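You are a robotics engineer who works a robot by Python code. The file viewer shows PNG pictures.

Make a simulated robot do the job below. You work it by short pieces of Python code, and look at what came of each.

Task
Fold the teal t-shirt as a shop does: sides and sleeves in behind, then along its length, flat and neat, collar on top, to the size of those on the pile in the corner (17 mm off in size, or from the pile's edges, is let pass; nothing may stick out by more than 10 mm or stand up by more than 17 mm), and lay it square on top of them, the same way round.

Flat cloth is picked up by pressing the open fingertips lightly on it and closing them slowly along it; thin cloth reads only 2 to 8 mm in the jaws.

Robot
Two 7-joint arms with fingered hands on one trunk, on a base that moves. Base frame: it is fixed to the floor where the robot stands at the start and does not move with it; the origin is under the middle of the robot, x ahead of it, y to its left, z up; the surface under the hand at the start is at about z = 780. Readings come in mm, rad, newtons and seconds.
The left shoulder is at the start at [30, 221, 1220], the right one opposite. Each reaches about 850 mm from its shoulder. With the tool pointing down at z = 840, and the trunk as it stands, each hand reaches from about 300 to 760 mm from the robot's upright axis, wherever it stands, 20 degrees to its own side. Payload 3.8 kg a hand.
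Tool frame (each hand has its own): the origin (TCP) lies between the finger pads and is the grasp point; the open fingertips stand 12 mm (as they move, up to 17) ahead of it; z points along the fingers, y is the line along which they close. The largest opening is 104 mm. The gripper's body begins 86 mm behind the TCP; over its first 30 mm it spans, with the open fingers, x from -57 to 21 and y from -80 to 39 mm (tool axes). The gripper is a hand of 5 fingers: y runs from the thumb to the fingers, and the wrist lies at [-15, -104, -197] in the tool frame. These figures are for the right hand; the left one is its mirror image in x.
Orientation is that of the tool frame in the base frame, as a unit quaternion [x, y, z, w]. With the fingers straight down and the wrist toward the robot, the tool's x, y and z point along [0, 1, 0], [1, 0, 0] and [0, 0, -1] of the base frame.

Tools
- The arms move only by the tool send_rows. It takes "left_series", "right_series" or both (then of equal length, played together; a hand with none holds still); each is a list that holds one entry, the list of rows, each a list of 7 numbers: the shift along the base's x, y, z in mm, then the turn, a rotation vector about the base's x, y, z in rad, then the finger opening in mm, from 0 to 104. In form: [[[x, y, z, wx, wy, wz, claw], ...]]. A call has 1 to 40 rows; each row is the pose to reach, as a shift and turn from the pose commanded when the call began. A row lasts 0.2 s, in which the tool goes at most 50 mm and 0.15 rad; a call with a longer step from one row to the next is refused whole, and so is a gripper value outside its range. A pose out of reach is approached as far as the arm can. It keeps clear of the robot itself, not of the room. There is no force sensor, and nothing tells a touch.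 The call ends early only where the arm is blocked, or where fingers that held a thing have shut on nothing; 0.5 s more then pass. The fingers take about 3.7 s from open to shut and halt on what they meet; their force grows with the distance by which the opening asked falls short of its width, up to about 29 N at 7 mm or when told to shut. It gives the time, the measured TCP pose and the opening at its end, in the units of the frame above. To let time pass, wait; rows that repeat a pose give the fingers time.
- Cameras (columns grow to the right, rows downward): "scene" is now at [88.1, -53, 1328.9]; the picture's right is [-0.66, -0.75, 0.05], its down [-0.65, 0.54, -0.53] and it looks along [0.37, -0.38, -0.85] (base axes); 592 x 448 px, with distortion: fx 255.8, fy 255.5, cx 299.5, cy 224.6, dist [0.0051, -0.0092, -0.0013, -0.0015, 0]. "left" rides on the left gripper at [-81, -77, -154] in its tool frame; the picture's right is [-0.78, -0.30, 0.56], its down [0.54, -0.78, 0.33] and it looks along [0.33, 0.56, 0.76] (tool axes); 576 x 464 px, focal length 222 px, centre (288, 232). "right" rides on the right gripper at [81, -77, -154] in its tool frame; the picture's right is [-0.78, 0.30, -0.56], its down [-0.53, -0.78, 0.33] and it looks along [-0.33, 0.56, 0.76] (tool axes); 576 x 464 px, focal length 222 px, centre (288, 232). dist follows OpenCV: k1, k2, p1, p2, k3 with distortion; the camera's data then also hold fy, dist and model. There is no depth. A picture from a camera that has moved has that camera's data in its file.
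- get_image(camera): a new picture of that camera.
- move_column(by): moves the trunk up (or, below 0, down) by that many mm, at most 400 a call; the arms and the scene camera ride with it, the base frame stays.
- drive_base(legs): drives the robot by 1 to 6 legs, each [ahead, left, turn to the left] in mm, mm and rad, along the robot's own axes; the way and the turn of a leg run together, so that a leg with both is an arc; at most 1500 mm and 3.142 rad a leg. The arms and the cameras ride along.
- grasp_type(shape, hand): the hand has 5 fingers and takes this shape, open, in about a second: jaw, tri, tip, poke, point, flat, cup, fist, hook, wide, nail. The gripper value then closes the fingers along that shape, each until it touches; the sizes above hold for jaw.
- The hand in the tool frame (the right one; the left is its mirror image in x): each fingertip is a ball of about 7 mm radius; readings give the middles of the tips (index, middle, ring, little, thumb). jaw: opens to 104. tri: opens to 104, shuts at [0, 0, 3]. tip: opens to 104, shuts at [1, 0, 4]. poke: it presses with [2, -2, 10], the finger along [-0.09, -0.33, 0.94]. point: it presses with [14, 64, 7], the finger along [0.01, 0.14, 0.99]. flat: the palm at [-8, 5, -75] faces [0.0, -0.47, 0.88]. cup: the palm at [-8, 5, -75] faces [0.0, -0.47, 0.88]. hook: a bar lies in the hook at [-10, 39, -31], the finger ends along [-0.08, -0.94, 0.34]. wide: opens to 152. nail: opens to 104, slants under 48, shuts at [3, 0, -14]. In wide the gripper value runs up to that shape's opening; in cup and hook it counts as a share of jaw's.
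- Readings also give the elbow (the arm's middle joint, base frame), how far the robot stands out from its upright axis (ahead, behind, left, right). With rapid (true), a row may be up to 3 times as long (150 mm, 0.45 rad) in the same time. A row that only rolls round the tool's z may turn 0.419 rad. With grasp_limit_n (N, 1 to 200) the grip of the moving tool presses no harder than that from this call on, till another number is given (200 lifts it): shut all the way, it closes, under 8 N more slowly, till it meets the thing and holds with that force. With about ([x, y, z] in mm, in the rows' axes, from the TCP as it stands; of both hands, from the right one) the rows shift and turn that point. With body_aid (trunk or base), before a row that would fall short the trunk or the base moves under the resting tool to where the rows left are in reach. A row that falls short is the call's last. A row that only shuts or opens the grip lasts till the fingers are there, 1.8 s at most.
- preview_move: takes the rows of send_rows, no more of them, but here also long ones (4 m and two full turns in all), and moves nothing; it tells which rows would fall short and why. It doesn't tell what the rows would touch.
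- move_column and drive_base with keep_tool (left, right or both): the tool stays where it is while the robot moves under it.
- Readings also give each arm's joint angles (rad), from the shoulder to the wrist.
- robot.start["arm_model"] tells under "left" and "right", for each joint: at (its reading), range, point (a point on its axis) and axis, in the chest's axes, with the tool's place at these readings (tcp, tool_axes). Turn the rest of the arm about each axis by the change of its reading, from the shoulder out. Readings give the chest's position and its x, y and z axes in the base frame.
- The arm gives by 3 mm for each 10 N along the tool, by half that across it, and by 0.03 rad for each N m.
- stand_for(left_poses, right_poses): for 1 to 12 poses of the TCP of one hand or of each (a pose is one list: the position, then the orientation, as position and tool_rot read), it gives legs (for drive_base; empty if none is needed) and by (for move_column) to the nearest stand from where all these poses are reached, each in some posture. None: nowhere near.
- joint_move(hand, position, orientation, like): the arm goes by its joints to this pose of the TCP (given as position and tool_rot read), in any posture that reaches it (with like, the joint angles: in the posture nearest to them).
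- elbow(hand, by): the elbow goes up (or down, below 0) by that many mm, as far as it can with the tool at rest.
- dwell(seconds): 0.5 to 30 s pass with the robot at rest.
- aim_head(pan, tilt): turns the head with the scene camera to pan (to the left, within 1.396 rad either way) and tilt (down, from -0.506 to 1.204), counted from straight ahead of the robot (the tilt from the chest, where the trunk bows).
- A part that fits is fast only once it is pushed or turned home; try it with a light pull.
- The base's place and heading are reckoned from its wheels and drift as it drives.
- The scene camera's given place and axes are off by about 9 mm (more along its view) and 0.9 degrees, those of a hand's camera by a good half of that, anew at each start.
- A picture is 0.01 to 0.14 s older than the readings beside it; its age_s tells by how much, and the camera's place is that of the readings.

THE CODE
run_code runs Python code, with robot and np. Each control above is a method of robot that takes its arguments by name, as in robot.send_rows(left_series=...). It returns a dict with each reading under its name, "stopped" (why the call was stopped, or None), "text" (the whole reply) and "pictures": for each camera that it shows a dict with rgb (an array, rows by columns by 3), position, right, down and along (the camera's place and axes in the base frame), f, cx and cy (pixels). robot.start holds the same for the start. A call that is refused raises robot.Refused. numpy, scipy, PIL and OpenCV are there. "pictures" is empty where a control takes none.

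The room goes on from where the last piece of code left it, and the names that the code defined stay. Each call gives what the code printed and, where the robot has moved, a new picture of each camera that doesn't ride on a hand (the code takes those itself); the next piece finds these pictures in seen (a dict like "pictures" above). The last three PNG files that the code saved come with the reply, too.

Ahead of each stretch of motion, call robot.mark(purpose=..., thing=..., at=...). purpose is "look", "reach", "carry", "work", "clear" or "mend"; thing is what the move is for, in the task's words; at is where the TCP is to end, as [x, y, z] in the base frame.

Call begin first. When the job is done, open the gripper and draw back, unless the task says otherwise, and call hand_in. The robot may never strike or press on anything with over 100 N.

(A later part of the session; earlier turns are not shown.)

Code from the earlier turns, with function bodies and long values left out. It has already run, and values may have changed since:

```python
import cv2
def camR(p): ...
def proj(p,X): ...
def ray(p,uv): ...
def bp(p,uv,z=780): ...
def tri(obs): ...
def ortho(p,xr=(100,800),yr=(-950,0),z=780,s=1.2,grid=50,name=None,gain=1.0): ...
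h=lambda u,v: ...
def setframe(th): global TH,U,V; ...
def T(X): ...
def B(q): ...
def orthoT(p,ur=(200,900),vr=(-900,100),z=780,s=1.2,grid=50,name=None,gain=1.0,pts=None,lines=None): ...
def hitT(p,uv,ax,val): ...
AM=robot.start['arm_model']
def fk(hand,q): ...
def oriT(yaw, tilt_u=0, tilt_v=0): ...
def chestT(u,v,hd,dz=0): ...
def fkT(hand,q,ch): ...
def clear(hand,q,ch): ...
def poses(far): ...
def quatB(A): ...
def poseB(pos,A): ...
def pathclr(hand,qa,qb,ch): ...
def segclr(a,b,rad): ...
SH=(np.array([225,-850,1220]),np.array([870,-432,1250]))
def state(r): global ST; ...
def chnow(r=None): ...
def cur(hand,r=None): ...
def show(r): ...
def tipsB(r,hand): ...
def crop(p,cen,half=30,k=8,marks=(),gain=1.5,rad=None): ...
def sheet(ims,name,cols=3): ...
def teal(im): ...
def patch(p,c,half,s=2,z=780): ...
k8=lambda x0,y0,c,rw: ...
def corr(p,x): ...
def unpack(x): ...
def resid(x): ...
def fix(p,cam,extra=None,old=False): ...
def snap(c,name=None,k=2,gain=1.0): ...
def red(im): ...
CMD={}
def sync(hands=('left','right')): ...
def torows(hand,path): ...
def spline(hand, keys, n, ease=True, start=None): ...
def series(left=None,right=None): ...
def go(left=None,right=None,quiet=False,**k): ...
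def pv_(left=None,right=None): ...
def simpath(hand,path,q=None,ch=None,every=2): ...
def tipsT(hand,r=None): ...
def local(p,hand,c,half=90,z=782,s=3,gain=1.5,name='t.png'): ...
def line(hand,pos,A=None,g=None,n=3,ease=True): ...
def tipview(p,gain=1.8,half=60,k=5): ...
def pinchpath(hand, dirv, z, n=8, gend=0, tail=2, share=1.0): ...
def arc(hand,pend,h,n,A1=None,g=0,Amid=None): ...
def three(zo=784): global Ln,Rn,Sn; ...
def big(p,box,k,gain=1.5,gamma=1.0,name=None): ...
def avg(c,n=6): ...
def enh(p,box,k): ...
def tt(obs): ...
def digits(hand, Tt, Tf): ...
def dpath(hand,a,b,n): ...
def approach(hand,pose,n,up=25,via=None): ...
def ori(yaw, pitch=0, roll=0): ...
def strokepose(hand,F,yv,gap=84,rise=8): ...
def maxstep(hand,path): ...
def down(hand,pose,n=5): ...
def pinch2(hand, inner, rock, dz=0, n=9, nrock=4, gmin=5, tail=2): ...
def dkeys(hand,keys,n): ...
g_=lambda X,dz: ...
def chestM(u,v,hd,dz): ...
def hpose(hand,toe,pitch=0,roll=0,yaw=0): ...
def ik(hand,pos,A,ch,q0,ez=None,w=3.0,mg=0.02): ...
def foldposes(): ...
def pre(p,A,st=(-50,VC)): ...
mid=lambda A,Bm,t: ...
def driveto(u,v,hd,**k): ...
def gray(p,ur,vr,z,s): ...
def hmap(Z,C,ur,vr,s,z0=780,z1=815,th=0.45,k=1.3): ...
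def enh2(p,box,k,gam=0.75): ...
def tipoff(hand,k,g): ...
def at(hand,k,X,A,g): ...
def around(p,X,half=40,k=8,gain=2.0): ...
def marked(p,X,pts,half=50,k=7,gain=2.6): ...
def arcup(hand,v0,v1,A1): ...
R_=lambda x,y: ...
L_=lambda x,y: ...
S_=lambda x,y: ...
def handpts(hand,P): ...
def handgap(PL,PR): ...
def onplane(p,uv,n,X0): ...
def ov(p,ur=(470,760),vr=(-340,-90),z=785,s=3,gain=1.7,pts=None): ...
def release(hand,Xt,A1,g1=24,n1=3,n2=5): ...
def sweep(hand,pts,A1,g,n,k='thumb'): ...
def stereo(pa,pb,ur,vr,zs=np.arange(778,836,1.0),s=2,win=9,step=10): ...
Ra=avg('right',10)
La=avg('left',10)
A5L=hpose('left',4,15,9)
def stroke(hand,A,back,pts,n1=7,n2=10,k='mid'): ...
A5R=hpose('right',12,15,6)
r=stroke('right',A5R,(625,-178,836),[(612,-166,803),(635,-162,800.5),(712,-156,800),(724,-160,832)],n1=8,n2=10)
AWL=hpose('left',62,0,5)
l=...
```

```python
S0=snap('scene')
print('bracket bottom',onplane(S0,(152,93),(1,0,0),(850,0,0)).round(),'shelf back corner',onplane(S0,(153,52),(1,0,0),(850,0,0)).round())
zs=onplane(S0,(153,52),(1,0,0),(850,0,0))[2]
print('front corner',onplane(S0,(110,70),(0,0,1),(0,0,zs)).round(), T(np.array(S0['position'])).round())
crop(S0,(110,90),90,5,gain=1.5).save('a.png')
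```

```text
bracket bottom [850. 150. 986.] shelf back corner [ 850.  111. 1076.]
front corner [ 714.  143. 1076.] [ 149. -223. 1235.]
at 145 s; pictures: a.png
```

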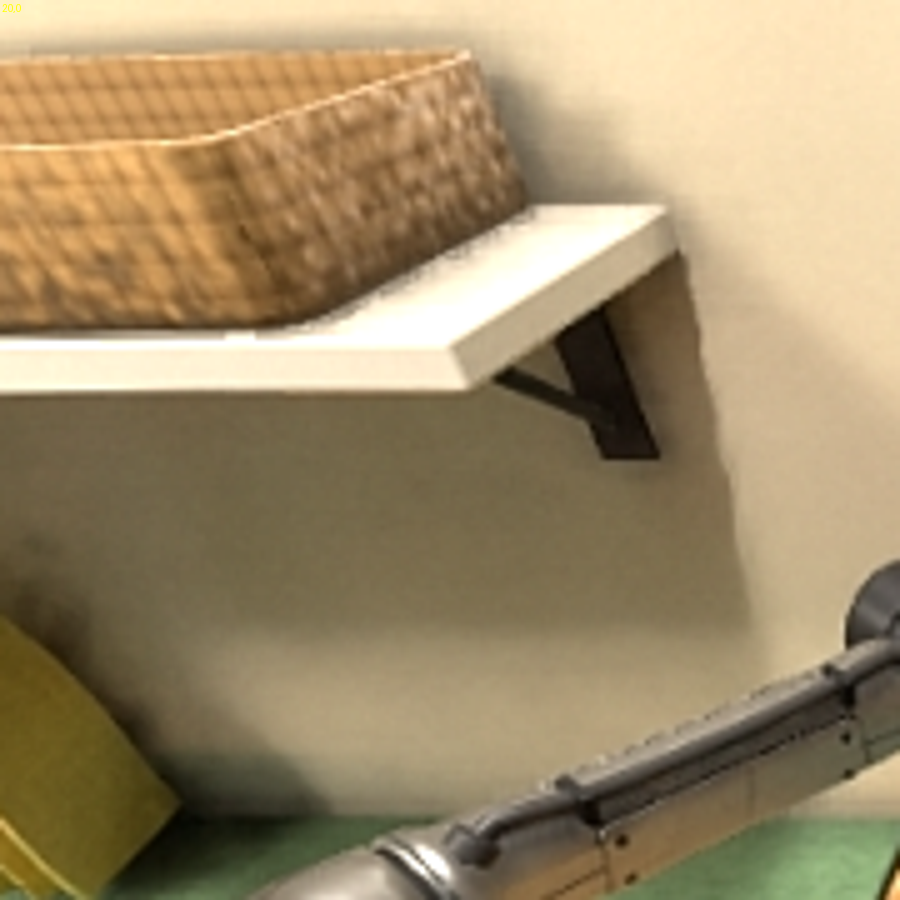

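```python
bc=onplane(S0,(153,41),(1,0,0),(850,0,0)); fc=onplane(S0,(110,69.5),(0,0,1),bc); print(bc.round(),fc.round())
l=spline('left',[(0.3,(640,-62,872),mid(CMD['left'][1],AWL,.35),50),(0.5,(575,-45,880),mid(CMD['left'][1],AWL,.75),72),(1,(560,-55,875),AWL,104)],18,ease=False)
print([round(handgap(a,b)) for a,b in zip(l,r)],maxstep('left',l),maxstep('right',r))
o=pv_(l,r); simpath('left',l,every=2);
```

```text
[ 850.  103. 1098.] [ 641.   95. 1098.]
[38, 34, 36, 40, 44, 49, 62, 81, 72, 67, 52, 33, 16, 1, -10, -17, -13, 3] (np.float64(27.2), 0.122) (np.float64(47.7), 0.053)
every row is in reach
left fingertips at the last pose, as now bent (base frame): [[503.0, -263.0, 872.0], [520.0, -260.0, 871.0], [537.0, -258.0, 873.0], [553.0, -258.0, 884.0], [504.0, -223.0, 873.0]]
right fingertips at the last pose, as now bent (base frame): [[637.0, -391.0, 836.0], [635.0, -408.0, 834.0], [633.0, -425.0, 837.0], [629.0, -441.0, 847.0], [599.0, -392.0, 826.0]]
1 [ 1.43  0.58 -1.32  1.19  1.13 -0.7   0.59] 0.0 elbow [ 289.  141. 1040.] wrist [ 579.  -15. 1021.] clr 403
3 [ 1.42  0.73 -1.3   1.35  1.28 -0.74  0.38] 0.0 elbow [ 267.  179. 1045.] wrist [ 556.   21. 1036.] clr 416
5 [ 1.41  0.84 -1.27  1.46  1.44 -0.79  0.14] 0.0 elbow [ 246.  204. 1050.] wrist [ 536.   47. 1049.] clr 422
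7 [ 1.4   0.92 -1.23  1.54  1.6  -0.9  -0.16] 0.0 elbow [ 230.  220. 1054.] wrist [ 520.   64. 1062.] clr 423
9 [ 1.4   0.91 -1.22  1.53  1.68 -0.99 -0.33] 0.0 elbow [ 232.  219. 1054.] wrist [ 524.   67. 1068.] clr 420
11 [ 1.4   0.9  -1.22  1.52  1.71 -1.02 -0.39] 0.0 elbow [ 233.  218. 1054.] wrist [ 525.   66. 1069.] clr 419
13 [ 1.41  0.89 -1.22  1.5   1.72 -1.06 -0.45] 0.0 elbow [ 236.  215. 1054.] wrist [ 529.   64. 1071.] clr 416
15 [ 1.41  0.87 -1.22  1.48  1.74 -1.09 -0.51] 0.0 elbow [ 241.  210. 1054.] wrist [ 533.   59. 1071.] clr 413
17 [ 1.42  0.84 -1.22  1.45  1.75 -1.13 -0.57] 0.0 elbow [ 247.  204. 1053.] wrist [ 539.   52. 1070.] clr 408
at 145 s; pictures: scene
```

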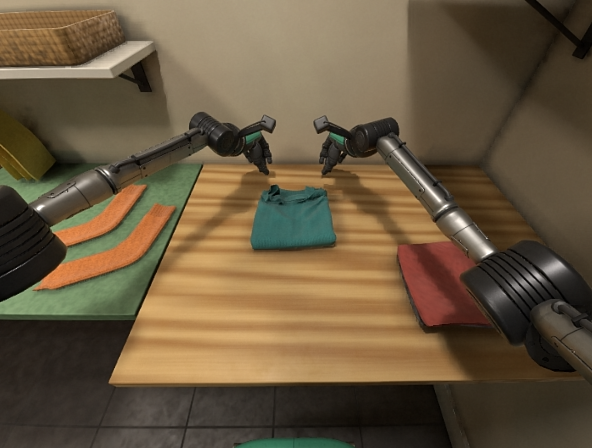

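```python
l=spline('left',[(0.3,(630,-58,872),mid(CMD['left'][1],AWL,.35),50),(0.55,(545,-20,878),mid(CMD['left'][1],AWL,.75),76),(1,(515,-10,875),AWL,104)],18,ease=False)
gaps=[round(handgap(a,b)) for a,b in zip(l,r)]; print(gaps,maxstep('left',l),maxstep('right',r))
o=pv_(l,r); simpath('left',l,every=3)
if min(gaps)>25 and 'every row is in reach' in o['text']:
    robot.mark(purpose='work',thing='smooth the hem of the teal t-shirt',at=[float(x) for x in B(r[-1][0])])
    res=go(l,r)
    Ra=avg('right',4);La=avg('left',4);Sa=avg('scene',4)
    sheet([ov(La,z=795,ur=(480,780)),ov(Ra,z=795,ur=(480,780))],'a.png',2)
    crop(Sa,(295,215),55,9,gain=1.6).save('c.png')
```

```text
[36, 31, 32, 36, 42, 50, 66, 89, 83, 62, 46, 33, 25, 23, 25, 29, 35, 45] (np.float64(28.2), 0.097) (np.float64(47.7), 0.053)
every row is in reach
left fingertips at the last pose, as now bent (base frame): [[476.0, -205.0, 872.0], [493.0, -203.0, 871.0], [510.0, -200.0, 873.0], [526.0, -200.0, 884.0], [477.0, -166.0, 873.0]]
right fingertips at the last pose, as now bent (base frame): [[637.0, -391.0, 836.0], [635.0, -408.0, 834.0], [633.0, -425.0, 837.0], [629.0, -441.0, 847.0], [599.0, -392.0, 826.0]]
2 [ 1.43  0.68 -1.32  1.31  1.19 -0.72  0.52] 0.0 elbow [ 275.  166. 1043.] wrist [ 561.    3. 1030.] clr 408
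5 [ 1.4   0.89 -1.28  1.52  1.42 -0.78  0.18] 0.0 elbow [ 237.  214. 1051.] wrist [ 524.   52. 1048.] clr 426
8 [ 1.37  1.04 -1.23  1.66  1.66 -0.9  -0.2 ] 0.0 elbow [ 203.  243. 1059.] wrist [ 493.   88. 1061.] clr 426
11 [ 1.37  1.07 -1.21  1.67  1.74 -0.98 -0.39] 0.0 elbow [ 197.  247. 1061.] wrist [ 489.   96. 1067.] clr 426
14 [ 1.37  1.07 -1.21  1.68  1.78 -1.04 -0.49] 0.0 elbow [ 195.  249. 1062.] wrist [ 488.   99. 1069.] clr 426
17 [ 1.37  1.05 -1.21  1.65  1.81 -1.1  -0.59] 0.0 elbow [ 200.  245. 1061.] wrist [ 494.   97. 1070.] clr 426
at 145 s; pictures: scene
```

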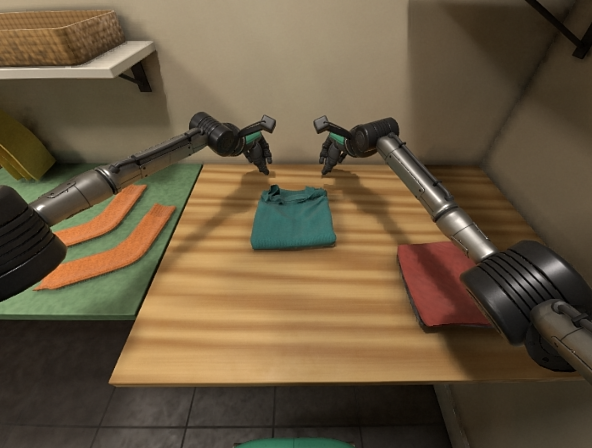

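```python
l=spline('left',[(0.3,(628,-54,872),mid(CMD['left'][1],AWL,.35),50),(0.55,(540,-6,878),mid(CMD['left'][1],AWL,.75),76),(1,(512,2,875),AWL,104)],18,ease=False)
gaps=[round(handgap(a,b)) for a,b in zip(l,r)]; print(gaps,maxstep('left',l),maxstep('right',r))
if min(gaps)>25:
    robot.mark(purpose='work',thing='smooth the hem of the teal t-shirt',at=[float(x) for x in B(r[-1][0])])
    res=go(l,r)
    Ra=avg('right',4);La=avg('left',4);Sa=avg('scene',4)
    sheet([ov(La,z=795,ur=(480,780)),ov(Ra,z=795,ur=(480,780))],'a.png',2)
    crop(Sa,(295,215),55,9,gain=1.6).save('c.png')
```

```text
[36, 32, 33, 37, 44, 54, 73, 98, 88, 69, 55, 44, 37, 36, 38, 41, 47, 55] (np.float64(28.4), 0.097) (np.float64(47.7), 0.053)
t 149.5 stopped None base [-96.5, -194.5, -0.346] chest [-72.6, -204.0, 1120.3]
  left [511.    1.7 875.5] y [ 0.47 -0.88  0.  ] z [-0.08 -0.04 -1.  ] open 101.8 elbow [ 193.  250. 1064.] q [ 1.38  1.08 -1.22  1.65  1.84 -1.11 -0.62]
  right [ 714.9 -159.3  834.3] y [0.94 0.2  0.26] z [ 0.23  0.16 -0.96] open 0.0 elbow [ 299. -407.  977.] q [ 1.2  -0.02 -0.83  0.9   0.32 -0.84  0.58]
    left err [-1.  -0.3  0.5] [-0.2  0.2  0. ] tips [-5.7, 57.9, 3.1] [11.3, 57.8, 3.9] [-0.5, -59.2, 1.2] open 101.8
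    right err [-0.9  0.3  0.2] [ 0.4 -0.1 -0.1] tips [6.0, 5.9, 3.8] [-10.7, 2.1, 3.9] [0.0, -1.4, 1.5] open 0.0
at 150 s; pictures: scene, a.png, c.png
```

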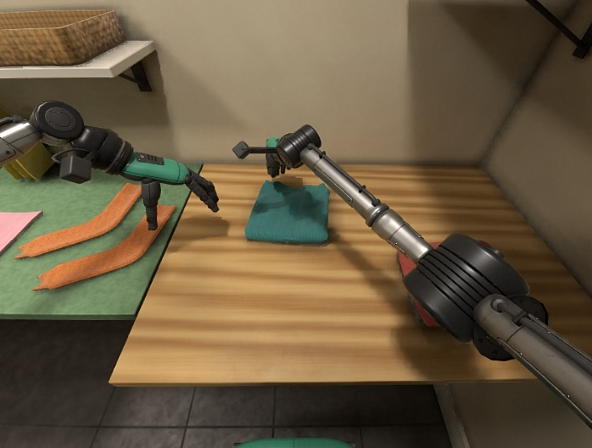

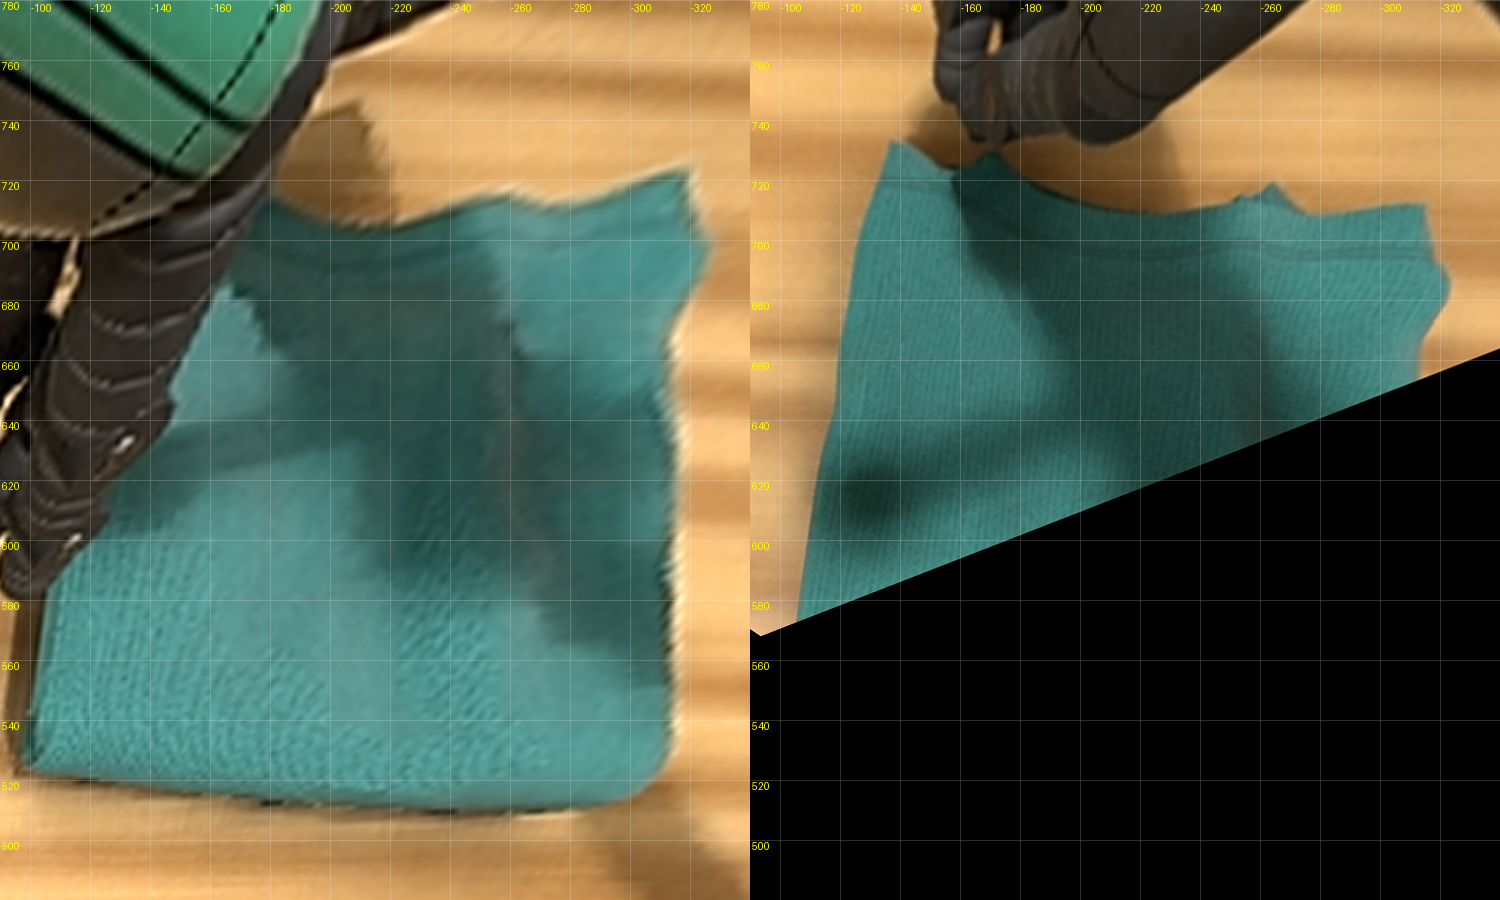

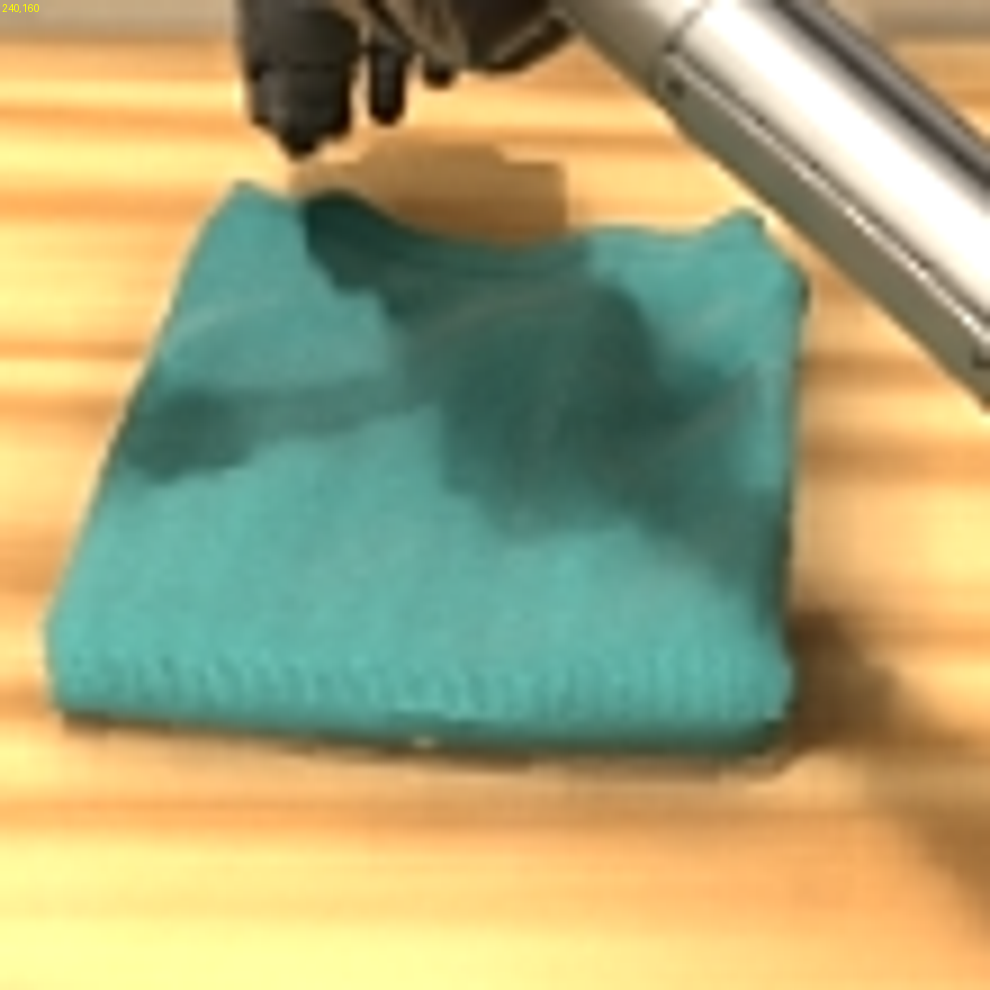

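```python
Ra=avg('right',10);La=avg('left',10);Sa=avg('scene',10)
uv=proj(Ra,B(np.array([690,-215,790.]))); print(uv)
crop(Ra,(int(uv[0]),int(uv[1])),135,5,gain=2.2).save('a.png')
uv=proj(La,B(np.array([620,-215,790.]))); print(uv)
crop(La,(int(uv[0]),int(uv[1])),90,7,gain=2.0).save('b.png')
```

```text
[305.15889067 351.31432422]
[272.45591234 160.21999125]
at 154 s; pictures: a.png, b.png
```

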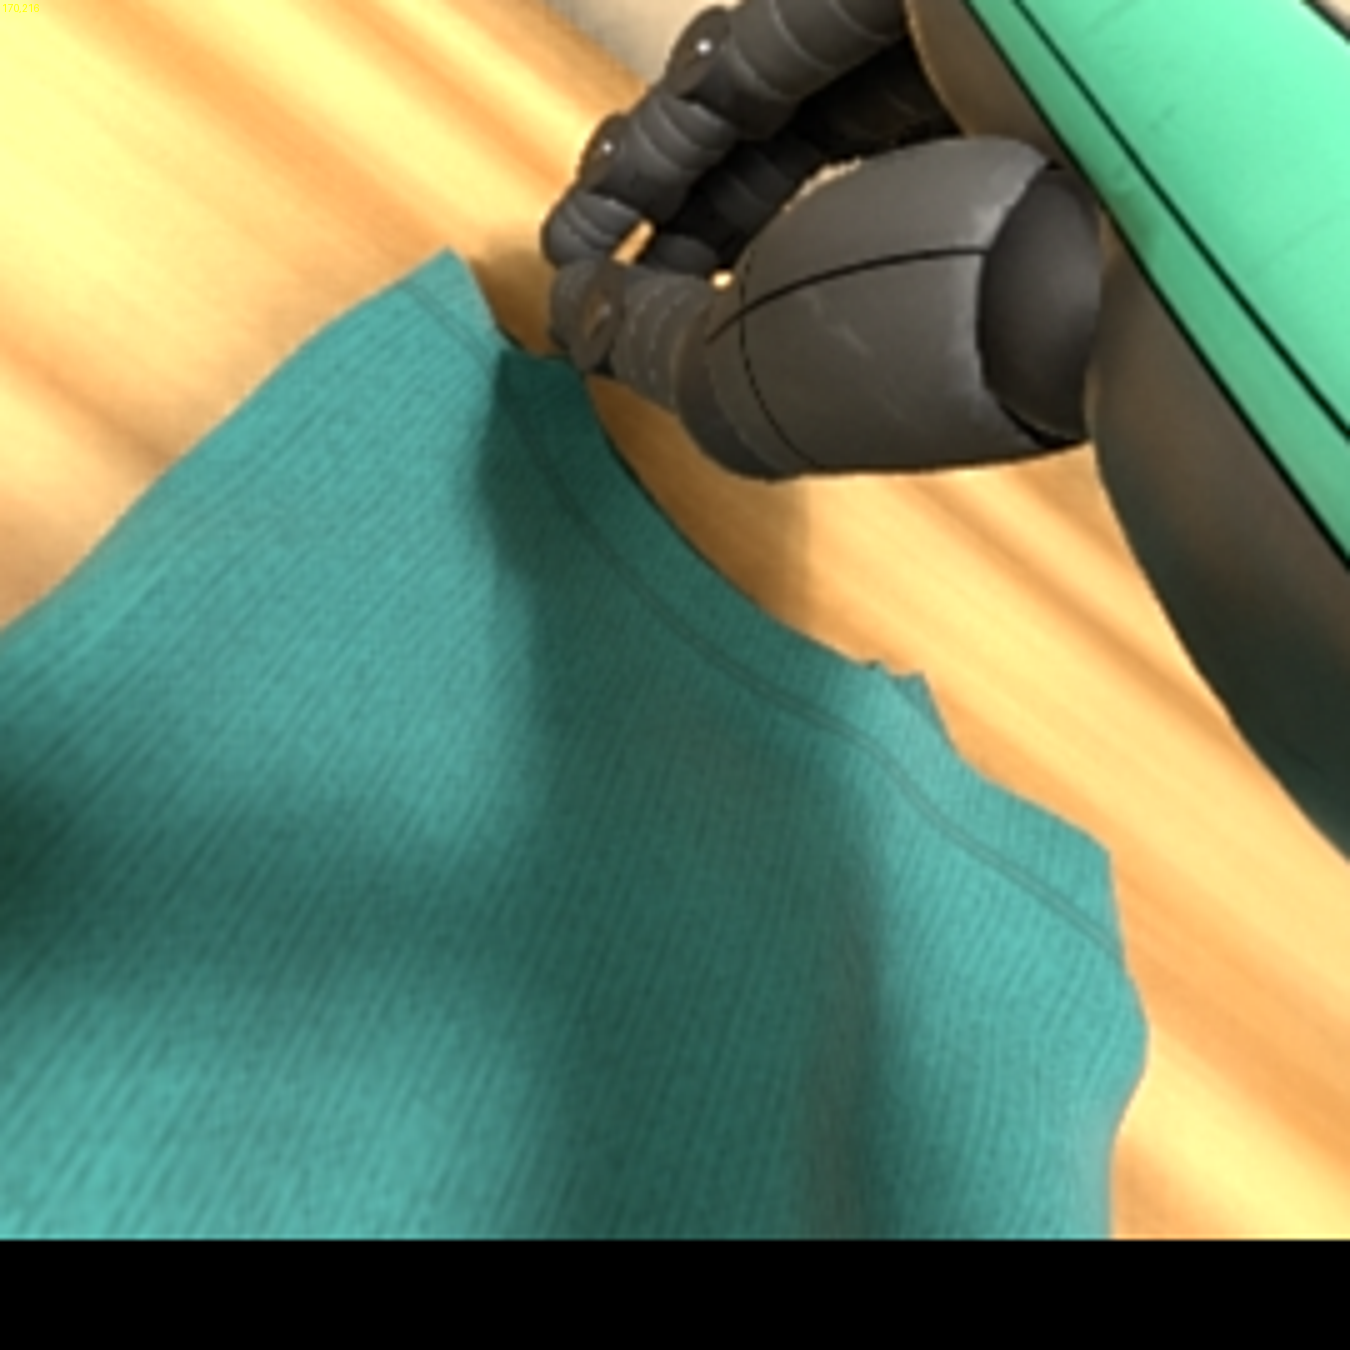

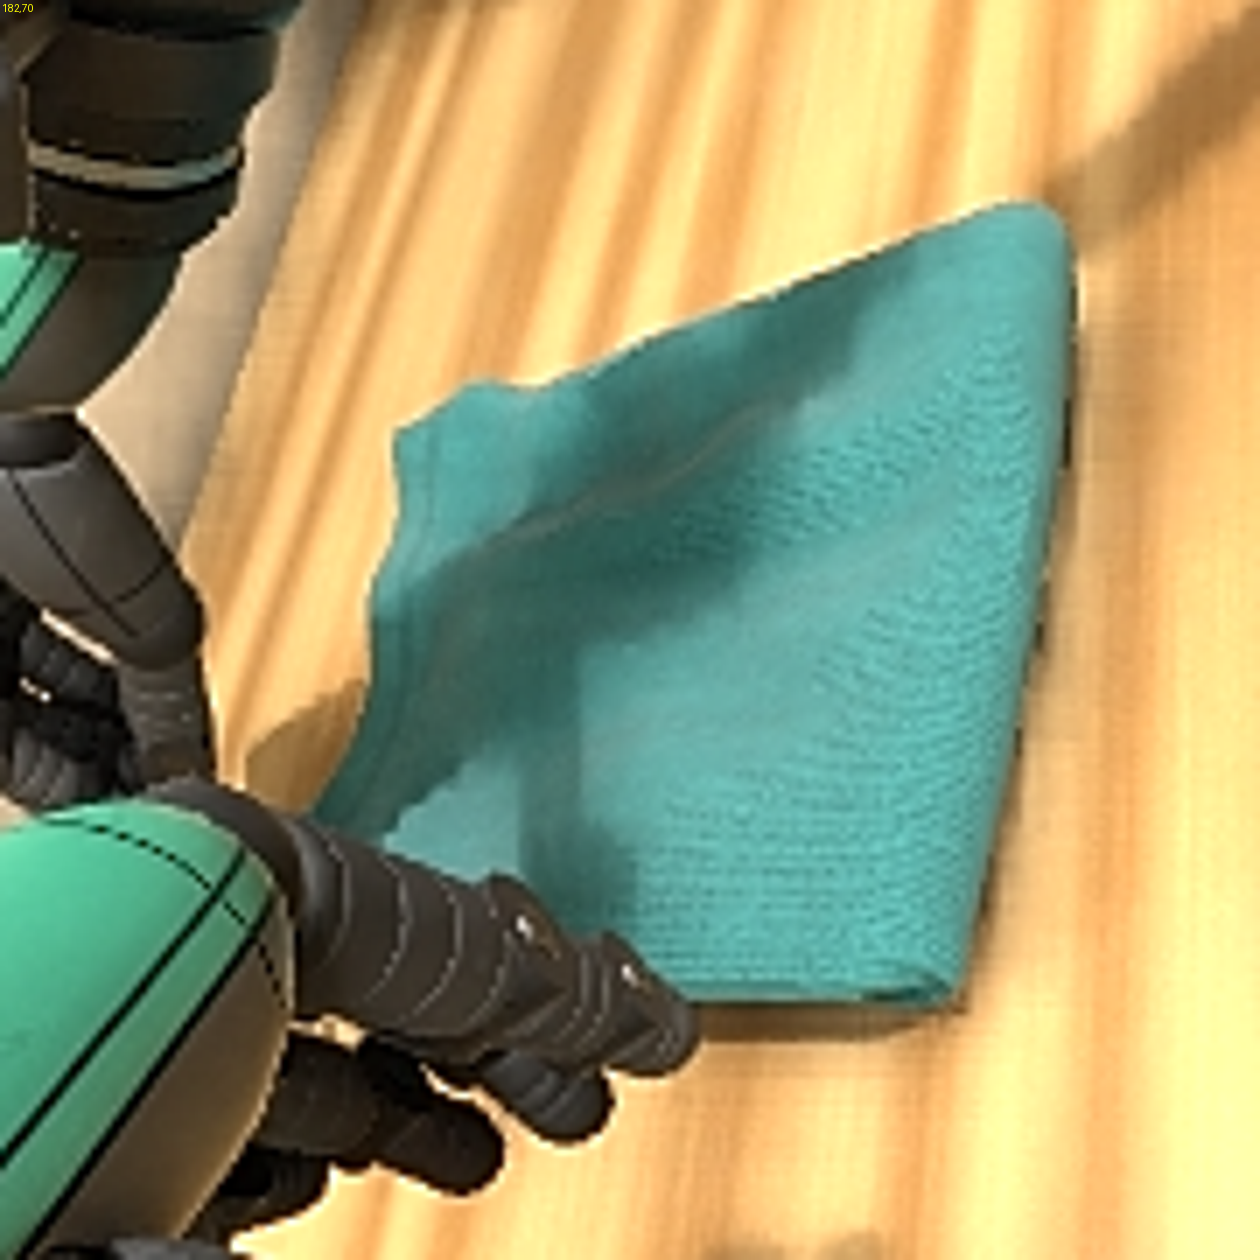

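```python
R_=lambda x,y:(Ra,(170+x/5-.5,216+y/5-.5)); L_=lambda x,y:(La,(182+x/7-.5,70+y/7-.5)); S_=lambda x,y:(Sa,(240+x/9-.5,160+y/9-.5))
print('hem L',tt([R_(450,247),S_(240,182)]))
print('hem R',tt([R_(1108,850),S_(750,210),L_(395,432)]))
print('bulge',tt([R_(1148,1035),S_(803,275),L_(480,380)]))
for nm,o in (('tipR',R_(922,675)),('tipL',R_(583,368)),('flapR',R_(875,660)),('hem mid',R_(730,585))):
    print(nm,[T(bp(o[0],o[1],z)).round(1) for z in (782,790)])
print('nose L',tt([S_(55,700),L_(955,995)]),'nose R',tt([S_(790,720),L_(1060,215)]))
for x,y in ((700,1003),(800,1003),(900,1007),(950,1005)): print([T(bp(La,L_(x,y)[1],z)).round(1) for z in (784,)])
orthoT(Sa,ur=(300,780),vr=(-560,-60),z=792,s=2,grid=20,name='a.png',gain=1.5);
```

```text
hem L (array([ 724.3, -136.9,  807.1]), array([1.4, 1.4]))
hem R (array([ 699.3, -291.4,  815.2]), array([1.6, 2.3, 1.9]))
bulge (array([ 677.6, -306.2,  809.3]), array([0.5, 1.3, 1.2]))
tipR [array([ 728.8, -275.2,  782. ]), array([ 722.7, -268.5,  790. ])]
tipL [array([ 739.8, -176.9,  782. ]), array([ 733.3, -174.4,  790. ])]
flapR [array([ 724.6, -262.5,  782. ]), array([ 718.7, -256.4,  790. ])]
hem mid [array([ 718. , -224.7,  782. ]), array([ 712.4, -220.2,  790. ])]
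nose L (array([ 530.1, -104.9,  787.4]), array([2.6, 2.6])) nose R (array([ 512.1, -289.7,  804. ]), array([1., 1.]))
[array([ 588.4, -111.4,  784. ])]
[array([ 563.6, -108. ,  784. ])]
[array([ 540.6, -104. ,  784. ])]
[array([ 529.9, -103. ,  784. ])]
at 154 s; pictures: a.png
```

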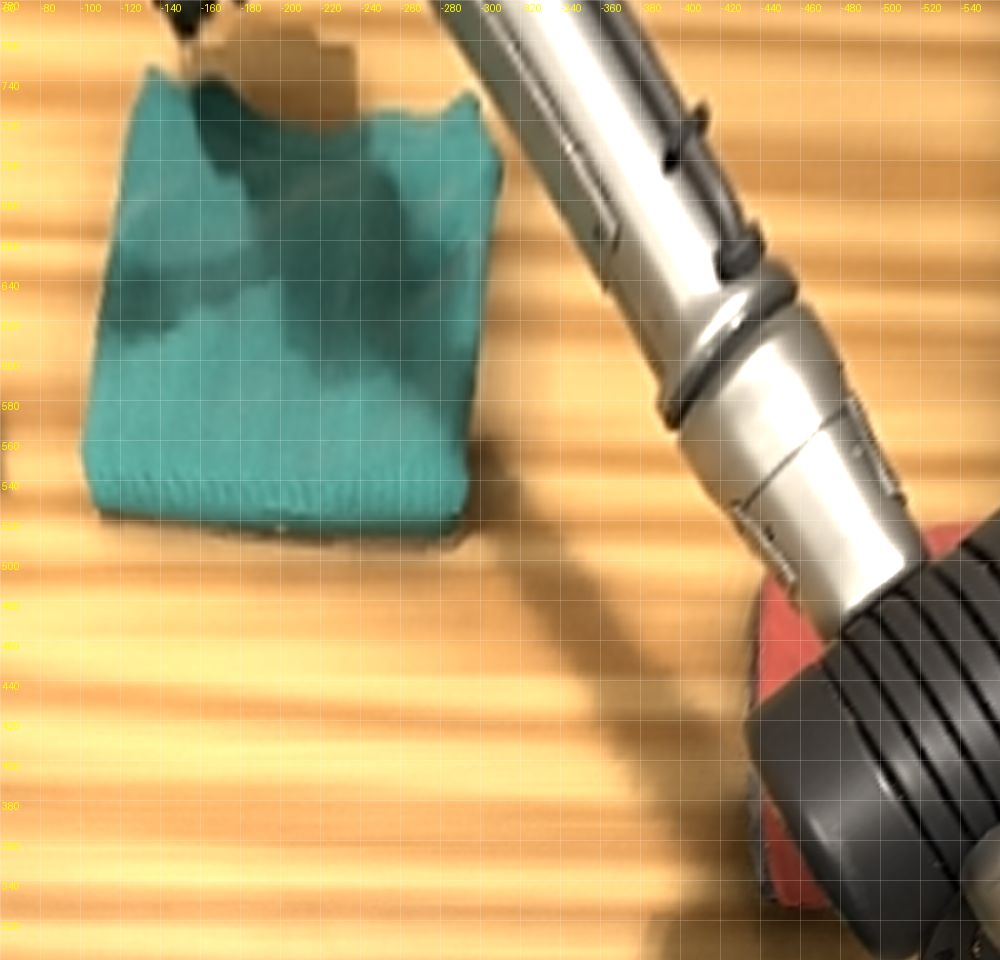

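```python
print(robot.start.get('stands out'), np.round(AM['right']['range'],2), np.round(AM['left']['range'],2), SH)
YF=-87.5; ey=np.array([np.cos(np.radians(YF)),np.sin(np.radians(YF)),0]); ex=np.array([-ey[1],ey[0],0])  # ey toward the wall, ex away from the robot
def seq(hand,vn=-330,toe=12,half=68):
    s=1 if hand=='left' else -1
    base=lambda v:np.array([415+(v+540)*ey[0]/ey[1],v,0])+s*half*ex
    H=lambda p,r=8:hpose(hand,toe,p,r,YF)
    return [(base(vn+15)+[0,0,850],H(0),60),(base(vn+25)+[0,0,792],H(-10),0),(base(vn+50)+[0,0,900],H(20),0),(base(vn+20)+[0,0,1030],H(50),0),(base(-500)+[0,0,1035],H(50),0),(base(-670)+[0,0,1025],H(50),0),(base(-600)+[0,0,970],H(50),0),(base(-520)+[0,0,900],H(55),0),(base(-462)+[0,0,830],H(60),0),(base(-400)+[0,0,840],H(60),30)]
def dense(keys,n=3):
    out=[keys[0]]
    for a,b in zip(keys[:-1],keys[1:]):
        out+=[(a[0]+(b[0]-a[0])*i/n,mid(a[1],b[1],i/n),b[2]) for i in range(1,n+1)]
    return out
def evalstand(u,v,hd,dz=-100,verbose=False,**k):
    ch=chestM(u,v,hd,dz); res={}
    for hand in ('left','right'):
        q=np.array(ST[hand+'_joint angles']); lo,hi=np.array(AM[hand]['range']).T
        path=dense(seq(hand,**k)); p0,A0,_=fkT(hand,q,ch)
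        pre=[(p0+(path[0][0]-p0)*i/5,mid(A0,path[0][1],i/5),0) for i in range(1,6)]
        em=0;cl=1e9;mg=9
        for i,(p,A,g) in enumerate(pre+path):
            q,e,ea,pts=ik(hand,p,A,ch,q)
            if i>=4:
                em=max(em,e+5*ea); cl=min(cl,clear(hand,q,ch)); mg=min(mg,np.min(np.minimum(q-lo,hi-q)))
                if verbose and (i-5)%3==0: print(hand,p.round(),q.round(2),round(e,1),'elb',pts[3].round(),'wr',pts[5].round(),round(clear(hand,q,ch)))
        res[hand]=(round(em,1),round(cl),round(mg,2))
    return res
for hd in (-30,-45,-60):
    for u,v in ((-40,-80),(-40,-160),(-40,-240),(-100,-200)):
        print(hd,u,v,evalstand(u,v,hd))
```

```text
[560.0, 320.0, 320.0, 470.0] [[-1.15  2.97]
 [-0.4   2.57]
 [-2.57  2.57]
 [ 0.03  2.51]
 [-2.86  2.86]
 [-2.01  2.01]
 [-3.    3.  ]] [[-1.15  2.97]
 [-0.4   2.57]
 [-2.57  2.57]
 [ 0.03  2.51]
 [-2.86  2.86]
 [-2.01  2.01]
 [-3.    3.  ]] (array([ 225, -850, 1220]), array([ 870, -432, 1250]))
-30 -40 -80 {'left': (np.float64(90.1), 78, np.float64(0.02)), 'right': (np.float64(0.0), 78, np.float64(0.02))}
-30 -40 -160 {'left': (np.float64(88.9), 78, np.float64(0.02)), 'right': (np.float64(24.1), 78, np.float64(0.02))}
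-30 -40 -240 {'left': (np.float64(0.0), 78, np.float64(0.02)), 'right': (np.float64(83.7), 78, np.float64(0.02))}
-30 -100 -200 {'left': (np.float64(47.7), 78, np.float64(0.02)), 'right': (np.float64(72.6), 78, np.float64(0.02))}
-45 -40 -80 {'left': (np.float64(106.2), 78, np.float64(0.02)), 'right': (np.float64(0.0), 78, np.float64(0.02))}
-45 -40 -160 {'left': (np.float64(49.7), 78, np.float64(0.02)), 'right': (np.float64(49.5), 78, np.float64(0.02))}
-45 -40 -240 {'left': (np.float64(36.9), 78, np.float64(0.02)), 'right': (np.float64(110.8), 78, np.float64(0.02))}
-45 -100 -200 {'left': (np.float64(104.2), 78, np.float64(0.02)), 'right': (np.float64(126.2), 62, np.float64(0.02))}
-60 -40 -80 {'left': (np.float64(41.8), 78, np.float64(0.02)), 'right': (np.float64(27.7), 78, np.float64(0.02))}
-60 -40 -160 {'left': (np.float64(27.2), 71, np.float64(0.02)), 'right': (np.float64(118.0), 72, np.float64(0.02))}
-60 -40 -240 {'left': (np.float64(61.5), 67, np.float64(0.02)), 'right': (np.float64(128.5), 79, np.float64(0.02))}
-60 -100 -200 {'left': (np.float64(71.5), 63, np.float64(0.02)), 'right': (np.float64(159.0), 78, np.float64(0.02))}
at 154 s; pictures: none, as the robot has not moved
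```

```python
print(evalstand(-40,-160,-45,verbose=True)); print(evalstand(-30,-220,-30,verbose=True))
```

```text
left [ 473. -312.  850.] [ 1.27  1.35 -1.24  1.88  1.88 -0.96 -0.55] 0.0 elb [ 417.   90. 1079.] wr [ 532. -216. 1043.] 227
left [ 473. -302.  792.] [ 1.26  1.25 -1.32  1.82  1.7  -1.02 -0.45] 0.0 elb [ 426.   67. 1063.] wr [ 526. -241. 1000.] 239
left [ 472. -277.  900.] [ 1.25  1.64 -1.29  1.97  2.49 -0.77 -1.11] 0.0 elb [ 374.  153. 1116.] wr [ 540. -122. 1046.] 249
left [ 473. -307. 1030.] [ 2.69  1.8  -2.51  1.96  2.84 -0.83 -1.35] 0.0 elb [ 356.  164. 1058.] wr [ 550. -102. 1074.] 182
left [ 481. -497. 1035.] [ 1.33  1.07 -1.12  1.63  2.72 -0.57 -1.24] 0.0 elb [ 441.   15. 1057.] wr [ 558. -292. 1079.] 78
left [ 489. -667. 1025.] [ 1.5   0.45 -1.2   0.92  2.64 -0.65 -1.3 ] 0.0 elb [ 422. -166. 1056.] wr [ 566. -462. 1069.] 88
left [ 486. -597.  970.] [ 1.31  0.69 -1.14  1.24  2.68 -0.59 -1.39] 0.0 elb [ 435.  -88. 1020.] wr [ 563. -392. 1014.] 143
left [ 482. -517.  900.] [ 0.94  0.84 -0.92  1.4   2.84 -0.67 -1.7 ] 0.0 elb [415. -16. 971.] wr [ 560. -309.  925.] 219
left [ 480. -459.  830.] [ 0.61  0.8  -0.66  1.33  2.84 -0.87 -1.9 ] 0.0 elb [378.  12. 925.] wr [ 557. -249.  836.] 299
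left [ 477. -397.  840.] [ 0.38  0.92 -0.46  1.49  2.84 -0.91 -1.88] 0.0 elb [363.  66. 933.] wr [ 555. -187.  846.] 303
right [ 337. -318.  850.] [ 0.44 -0.38 -1.05  1.76 -0.68 -1.99  1.31] 6.5 elb [  -1. -324.  864.] wr [ 264. -232. 1036.] 220
right [ 337. -308.  792.] [ 0.39 -0.38 -0.98  1.68 -0.53 -1.92  1.38] 0.0 elb [ -11. -318.  859.] wr [ 279. -251. 1000.] 232
right [ 336. -283.  900.] [ 0.43 -0.38 -1.29  1.76 -1.02 -1.99  1.29] 22.9 elb [  -7. -315.  862.] wr [ 228. -154. 1027.] 247
right [ 337. -313. 1030.] [ 0.69 -0.38 -1.39  1.78 -1.32 -1.99  1.  ] 24.9 elb [  37. -357.  889.] wr [ 219. -139. 1055.] 169
right [ 345. -503. 1035.] [ 0.77 -0.15 -1.01  1.91 -1.1  -1.75  0.95] 0.0 elb [  17. -432.  885.] wr [ 251. -305. 1079.] 78
right [ 353. -673. 1025.] [ 0.82  0.08 -0.7   1.82 -0.83 -1.42  1.  ] 0.0 elb [ -19. -499.  892.] wr [ 258. -475. 1069.] 88
right [ 350. -603.  970.] [ 0.69  0.05 -0.86  1.85 -0.99 -1.5   1.11] 0.0 elb [ -33. -467.  867.] wr [ 255. -405. 1014.] 143
right [ 346. -523.  900.] [ 0.58  0.02 -1.09  1.74 -1.24 -1.58  1.33] 0.0 elb [ -49. -434.  848.] wr [ 251. -322.  925.] 219
right [ 344. -465.  830.] [ 0.51 -0.05 -1.25  1.49 -1.4  -1.66  1.56] 0.0 elb [ -50. -404.  841.] wr [ 248. -263.  836.] 298
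right [ 341. -403.  840.] [ 0.47 -0.16 -1.33  1.45 -1.47 -1.75  1.52] 0.0 elb [ -38. -370.  843.] wr [ 245. -201.  846.] 300
{'left': (np.float64(49.7), 78, np.float64(0.02)), 'right': (np.float64(49.5), 78, np.float64(0.02))}
left [ 473. -312.  850.] [ 1.32  1.09 -1.25  1.79  1.84 -1.08 -0.62] 0.0 elb [ 386.   79. 1055.] wr [ 532. -216. 1043.] 227
left [ 473. -302.  792.] [ 1.32  1.01 -1.35  1.74  1.68 -1.12 -0.54] 0.0 elb [ 393.   58. 1042.] wr [ 526. -241. 1000.] 239
left [ 472. -277.  900.] [ 1.17  1.35 -1.12  1.87  2.33 -0.93 -1.04] 0.0 elb [ 345.  141. 1074.] wr [ 540. -122. 1046.] 249
left [ 473. -307. 1030.] [ 0.82  1.33 -0.64  1.85  2.84 -0.91 -1.35] 0.0 elb [ 335.  147. 1056.] wr [ 550. -102. 1074.] 182
left [ 481. -497. 1035.] [ 1.25  0.75 -0.97  1.55  2.44 -0.73 -1.09] 0.0 elb [ 406.   -6. 1017.] wr [ 558. -292. 1079.] 78
left [ 489. -667. 1025.] [ 1.45  0.15 -1.03  0.82  2.39 -0.79 -1.24] 0.0 elb [ 389. -186. 1041.] wr [ 566. -462. 1069.] 88
left [ 486. -597.  970.] [ 1.26  0.4  -1.01  1.16  2.4  -0.74 -1.27] 0.0 elb [ 398. -107.  994.] wr [ 563. -392. 1014.] 143
left [ 482. -517.  900.] [ 0.96  0.56 -0.86  1.31  2.51 -0.82 -1.52] 0.0 elb [371. -39. 941.] wr [ 560. -309.  925.] 219
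left [ 480. -459.  830.] [ 0.74  0.58 -0.74  1.23  2.62 -1.   -1.77] 0.0 elb [339. -13. 908.] wr [ 557. -249.  836.] 299
left [ 477. -397.  840.] [ 0.63  0.75 -0.67  1.39  2.68 -1.02 -1.77] 0.0 elb [329.  41. 918.] wr [ 555. -187.  846.] 303
right [ 337. -318.  850.] [ 0.21 -0.38 -0.99  1.9  -0.97 -1.99  1.32] 13.2 elb [  -1. -340.  851.] wr [ 256. -236. 1030.] 221
right [ 337. -308.  792.] [ 0.2  -0.38 -0.91  1.82 -0.77 -1.97  1.42] 0.0 elb [  -1. -342.  851.] wr [ 279. -251. 1000.] 232
right [ 336. -283.  900.] [ 0.22 -0.38 -1.21  1.83 -1.31 -1.99  1.29] 30.9 elb [  -3. -336.  852.] wr [ 221. -162. 1021.] 248
right [ 337. -313. 1030.] [ 0.5  -0.38 -1.31  1.81 -1.65 -1.99  0.93] 30.3 elb [  57. -369.  868.] wr [ 217. -146. 1049.] 167
right [ 345. -503. 1035.] [ 0.57 -0.15 -0.94  2.08 -1.42 -1.81  0.81] 0.0 elb [  54. -446.  856.] wr [ 250. -305. 1079.] 78
right [ 353. -673. 1025.] [ 0.55  0.11 -0.52  2.14 -1.05 -1.52  0.84] 0.0 elb [  17. -521.  850.] wr [ 258. -475. 1069.] 88
right [ 350. -603.  970.] [ 0.43  0.08 -0.72  2.11 -1.24 -1.59  1.  ] 0.0 elb [  -7. -492.  835.] wr [ 255. -405. 1014.] 143
right [ 346. -523.  900.] [ 0.34  0.05 -0.96  1.92 -1.48 -1.67  1.25] 0.0 elb [ -28. -466.  826.] wr [ 251. -322.  925.] 219
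right [ 344. -465.  830.] [ 0.3  -0.01 -1.09  1.63 -1.62 -1.76  1.49] 0.0 elb [ -29. -441.  825.] wr [ 248. -263.  836.] 270
right [ 341. -403.  840.] [ 0.29 -0.15 -1.18  1.53 -1.7  -1.84  1.46] 0.0 elb [ -15. -402.  831.] wr [ 245. -201.  846.] 270
{'left': (np.float64(0.0), 78, np.float64(0.02)), 'right': (np.float64(64.5), 78, np.float64(0.02))}
at 154 s; pictures: none, as the robot has not moved
```

```python
def seq(hand,vn=-388,toe=12,half=68,far=-660,ph=45):
    s=1 if hand=='left' else -1
    base=lambda v:np.array([415+(v+540)*ey[0]/ey[1],v,0])+s*half*ex
    H=lambda p,r=8:hpose(hand,toe,p,r,YF)
    return [(base(vn+15)+[0,0,850],H(0),60),(base(vn+25)+[0,0,792],H(-10),0),(base(vn+15)+[0,0,900],H(5),0),(base(vn-10)+[0,0,1025],H(35),0),(base(-500)+[0,0,1030],H(ph),0),(base(far)+[0,0,1020],H(ph),0),(base(-600)+[0,0,970],H(ph),0),(base(-520)+[0,0,900],H(ph),0),(base(-462)+[0,0,830],H(50),0),(base(-410)+[0,0,840],H(45),30)]
for hd in (-15,-30,-45):
    for u,v in ((-25,-130),(-25,-170),(-25,-210)):
        print(hd,u,v,{k:tuple(float(x) for x in w) for k,w in evalstand(u,v,hd).items()})
```

```text
-15 -25 -130 {'left': (98.8, 77.0, 0.02), 'right': (0.0, 76.0, 0.02)}
-15 -25 -170 {'left': (68.8, 77.0, 0.02), 'right': (0.0, 76.0, 0.02)}
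-15 -25 -210 {'left': (85.8, 77.0, 0.02), 'right': (14.8, 76.0, 0.02)}
-30 -25 -130 {'left': (109.8, 77.0, 0.02), 'right': (0.0, 76.0, 0.02)}
-30 -25 -170 {'left': (0.0, 77.0, 0.29), 'right': (7.1, 76.0, 0.02)}
-30 -25 -210 {'left': (0.0, 77.0, 0.46), 'right': (27.6, 76.0, 0.02)}
-45 -25 -130 {'left': (0.0, 77.0, 0.34), 'right': (0.4, 76.0, 0.02)}
-45 -25 -170 {'left': (0.0, 77.0, 0.12), 'right': (22.1, 76.0, 0.02)}
-45 -25 -210 {'left': (0.0, 77.0, 0.02), 'right': (46.3, 76.0, 0.02)}
at 154 s; pictures: none, as the robot has not moved
```

```python
for dz in (-100,-40):
  for hd,u,v in ((-35,-25,-150),(-40,-20,-135),(-45,-15,-120),(-50,-10,-100)):
    print(dz,hd,u,v,{k:tuple(float(x) for x in w) for k,w in evalstand(u,v,hd,dz).items()})
print(evalstand(-15,-120,-45,verbose=True))
```

```text
-100 -35 -25 -150 {'left': (0.0, 77.0, 0.41), 'right': (1.9, 76.0, 0.02)}
-100 -40 -20 -135 {'left': (0.0, 77.0, 0.47), 'right': (0.0, 76.0, 0.02)}
-100 -45 -15 -120 {'left': (0.0, 77.0, 0.4), 'right': (0.0, 76.0, 0.02)}
-100 -50 -10 -100 {'left': (0.0, 77.0, 0.31), 'right': (0.0, 76.0, 0.02)}
-40 -35 -25 -150 {'left': (85.8, 77.0, 0.02), 'right': (0.0, 76.0, 0.02)}
-40 -40 -20 -135 {'left': (4.9, 77.0, 0.16), 'right': (0.0, 76.0, 0.02)}
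-40 -45 -15 -120 {'left': (0.0, 77.0, 0.37), 'right': (0.0, 76.0, 0.02)}
-40 -50 -10 -100 {'left': (0.0, 77.0, 0.31), 'right': (0.0, 76.0, 0.02)}
left [ 476. -370.  850.] [ 1.35  1.05 -1.27  1.74  1.71 -0.98 -0.34] 0.0 elb [ 467.   48. 1054.] wr [ 535. -274. 1043.] 185
left [ 475. -360.  792.] [ 1.34  0.95 -1.36  1.65  1.59 -1.05 -0.29] 0.0 elb [ 468.   22. 1042.] wr [ 528. -299. 1000.] 205
left [ 476. -370.  900.] [ 1.38  1.1  -1.21  1.8   1.79 -0.98 -0.36] 0.0 elb [ 466.   63. 1066.] wr [ 537. -258. 1083.] 169
left [ 477. -395. 1025.] [ 1.24  1.23 -0.95  1.86  2.24 -0.69 -0.71] 0.0 elb [ 454.  102. 1069.] wr [ 551. -208. 1123.] 99
left [ 481. -497. 1030.] [ 1.25  0.9  -0.95  1.61  2.23 -0.59 -0.84] 0.0 elb [ 466.   14. 1031.] wr [ 558. -296. 1093.] 77
left [ 488. -657. 1020.] [ 1.46  0.3  -0.99  0.85  2.19 -0.7  -1.05] 0.0 elb [ 426. -160. 1046.] wr [ 565. -456. 1083.] 85
left [ 486. -597.  970.] [ 1.27  0.52 -0.98  1.18  2.2  -0.62 -1.05] 0.0 elb [ 445.  -90. 1005.] wr [ 562. -396. 1033.] 137
left [ 482. -517.  900.] [ 0.99  0.73 -0.87  1.43  2.29 -0.6  -1.2 ] 0.0 elb [439. -10. 966.] wr [ 558. -316.  963.] 207
left [ 480. -459.  830.] [ 0.66  0.74 -0.65  1.44  2.45 -0.7  -1.55] 0.0 elb [403.  34. 921.] wr [ 557. -254.  874.] 285
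left [ 477. -407.  840.] [ 0.58  0.94 -0.63  1.63  2.47 -0.65 -1.46] 0.0 elb [411.  87. 951.] wr [ 554. -206.  903.] 278
right [ 340. -376.  850.] [ 0.51 -0.22 -0.88  1.91 -0.56 -1.99  1.18] 0.0 elb [   8. -336.  853.] wr [ 273. -285. 1043.] 178
right [ 339. -366.  792.] [ 0.41 -0.22 -0.79  1.84 -0.44 -1.89  1.21] 0.0 elb [  -9. -320.  844.] wr [ 281. -309. 1000.] 199
right [ 340. -376.  900.] [ 0.47 -0.36 -0.86  1.94 -0.79 -1.99  1.  ] 0.0 elb [  25. -300.  863.] wr [ 269. -270. 1083.] 160
right [ 341. -401. 1025.] [ 0.71 -0.31 -1.03  1.98 -1.09 -1.97  0.85] 0.0 elb [  58. -344.  887.] wr [ 251. -221. 1123.] 94
right [ 345. -503. 1030.] [ 0.73 -0.08 -0.89  2.02 -1.   -1.73  0.88] 0.0 elb [  23. -404.  876.] wr [ 252. -310. 1093.] 77
right [ 352. -663. 1020.] [ 0.79  0.11 -0.58  1.87 -0.71 -1.41  0.91] 0.0 elb [  -6. -462.  887.] wr [ 259. -470. 1083.] 85
right [ 350. -603.  970.] [ 0.65  0.09 -0.72  1.93 -0.86 -1.46  1.02] 0.0 elb [ -25. -433.  863.] wr [ 256. -410. 1033.] 137
right [ 346. -523.  900.] [ 0.51  0.07 -0.91  1.9  -1.06 -1.53  1.2 ] 0.0 elb [ -46. -396.  841.] wr [ 253. -330.  963.] 207
right [ 344. -465.  830.] [ 0.43  0.05 -1.09  1.73 -1.27 -1.56  1.44] 0.0 elb [ -61. -372.  832.] wr [ 249. -267.  874.] 284
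right [ 341. -413.  840.] [ 0.38 -0.04 -1.14  1.76 -1.28 -1.65  1.37] 0.0 elb [ -50. -341.  831.] wr [ 248. -220.  903.] 276
{'left': (np.float64(0.0), 77, np.float64(0.4)), 'right': (np.float64(0.0), 76, np.float64(0.02))}
at 154 s; pictures: none, as the robot has not moved
```

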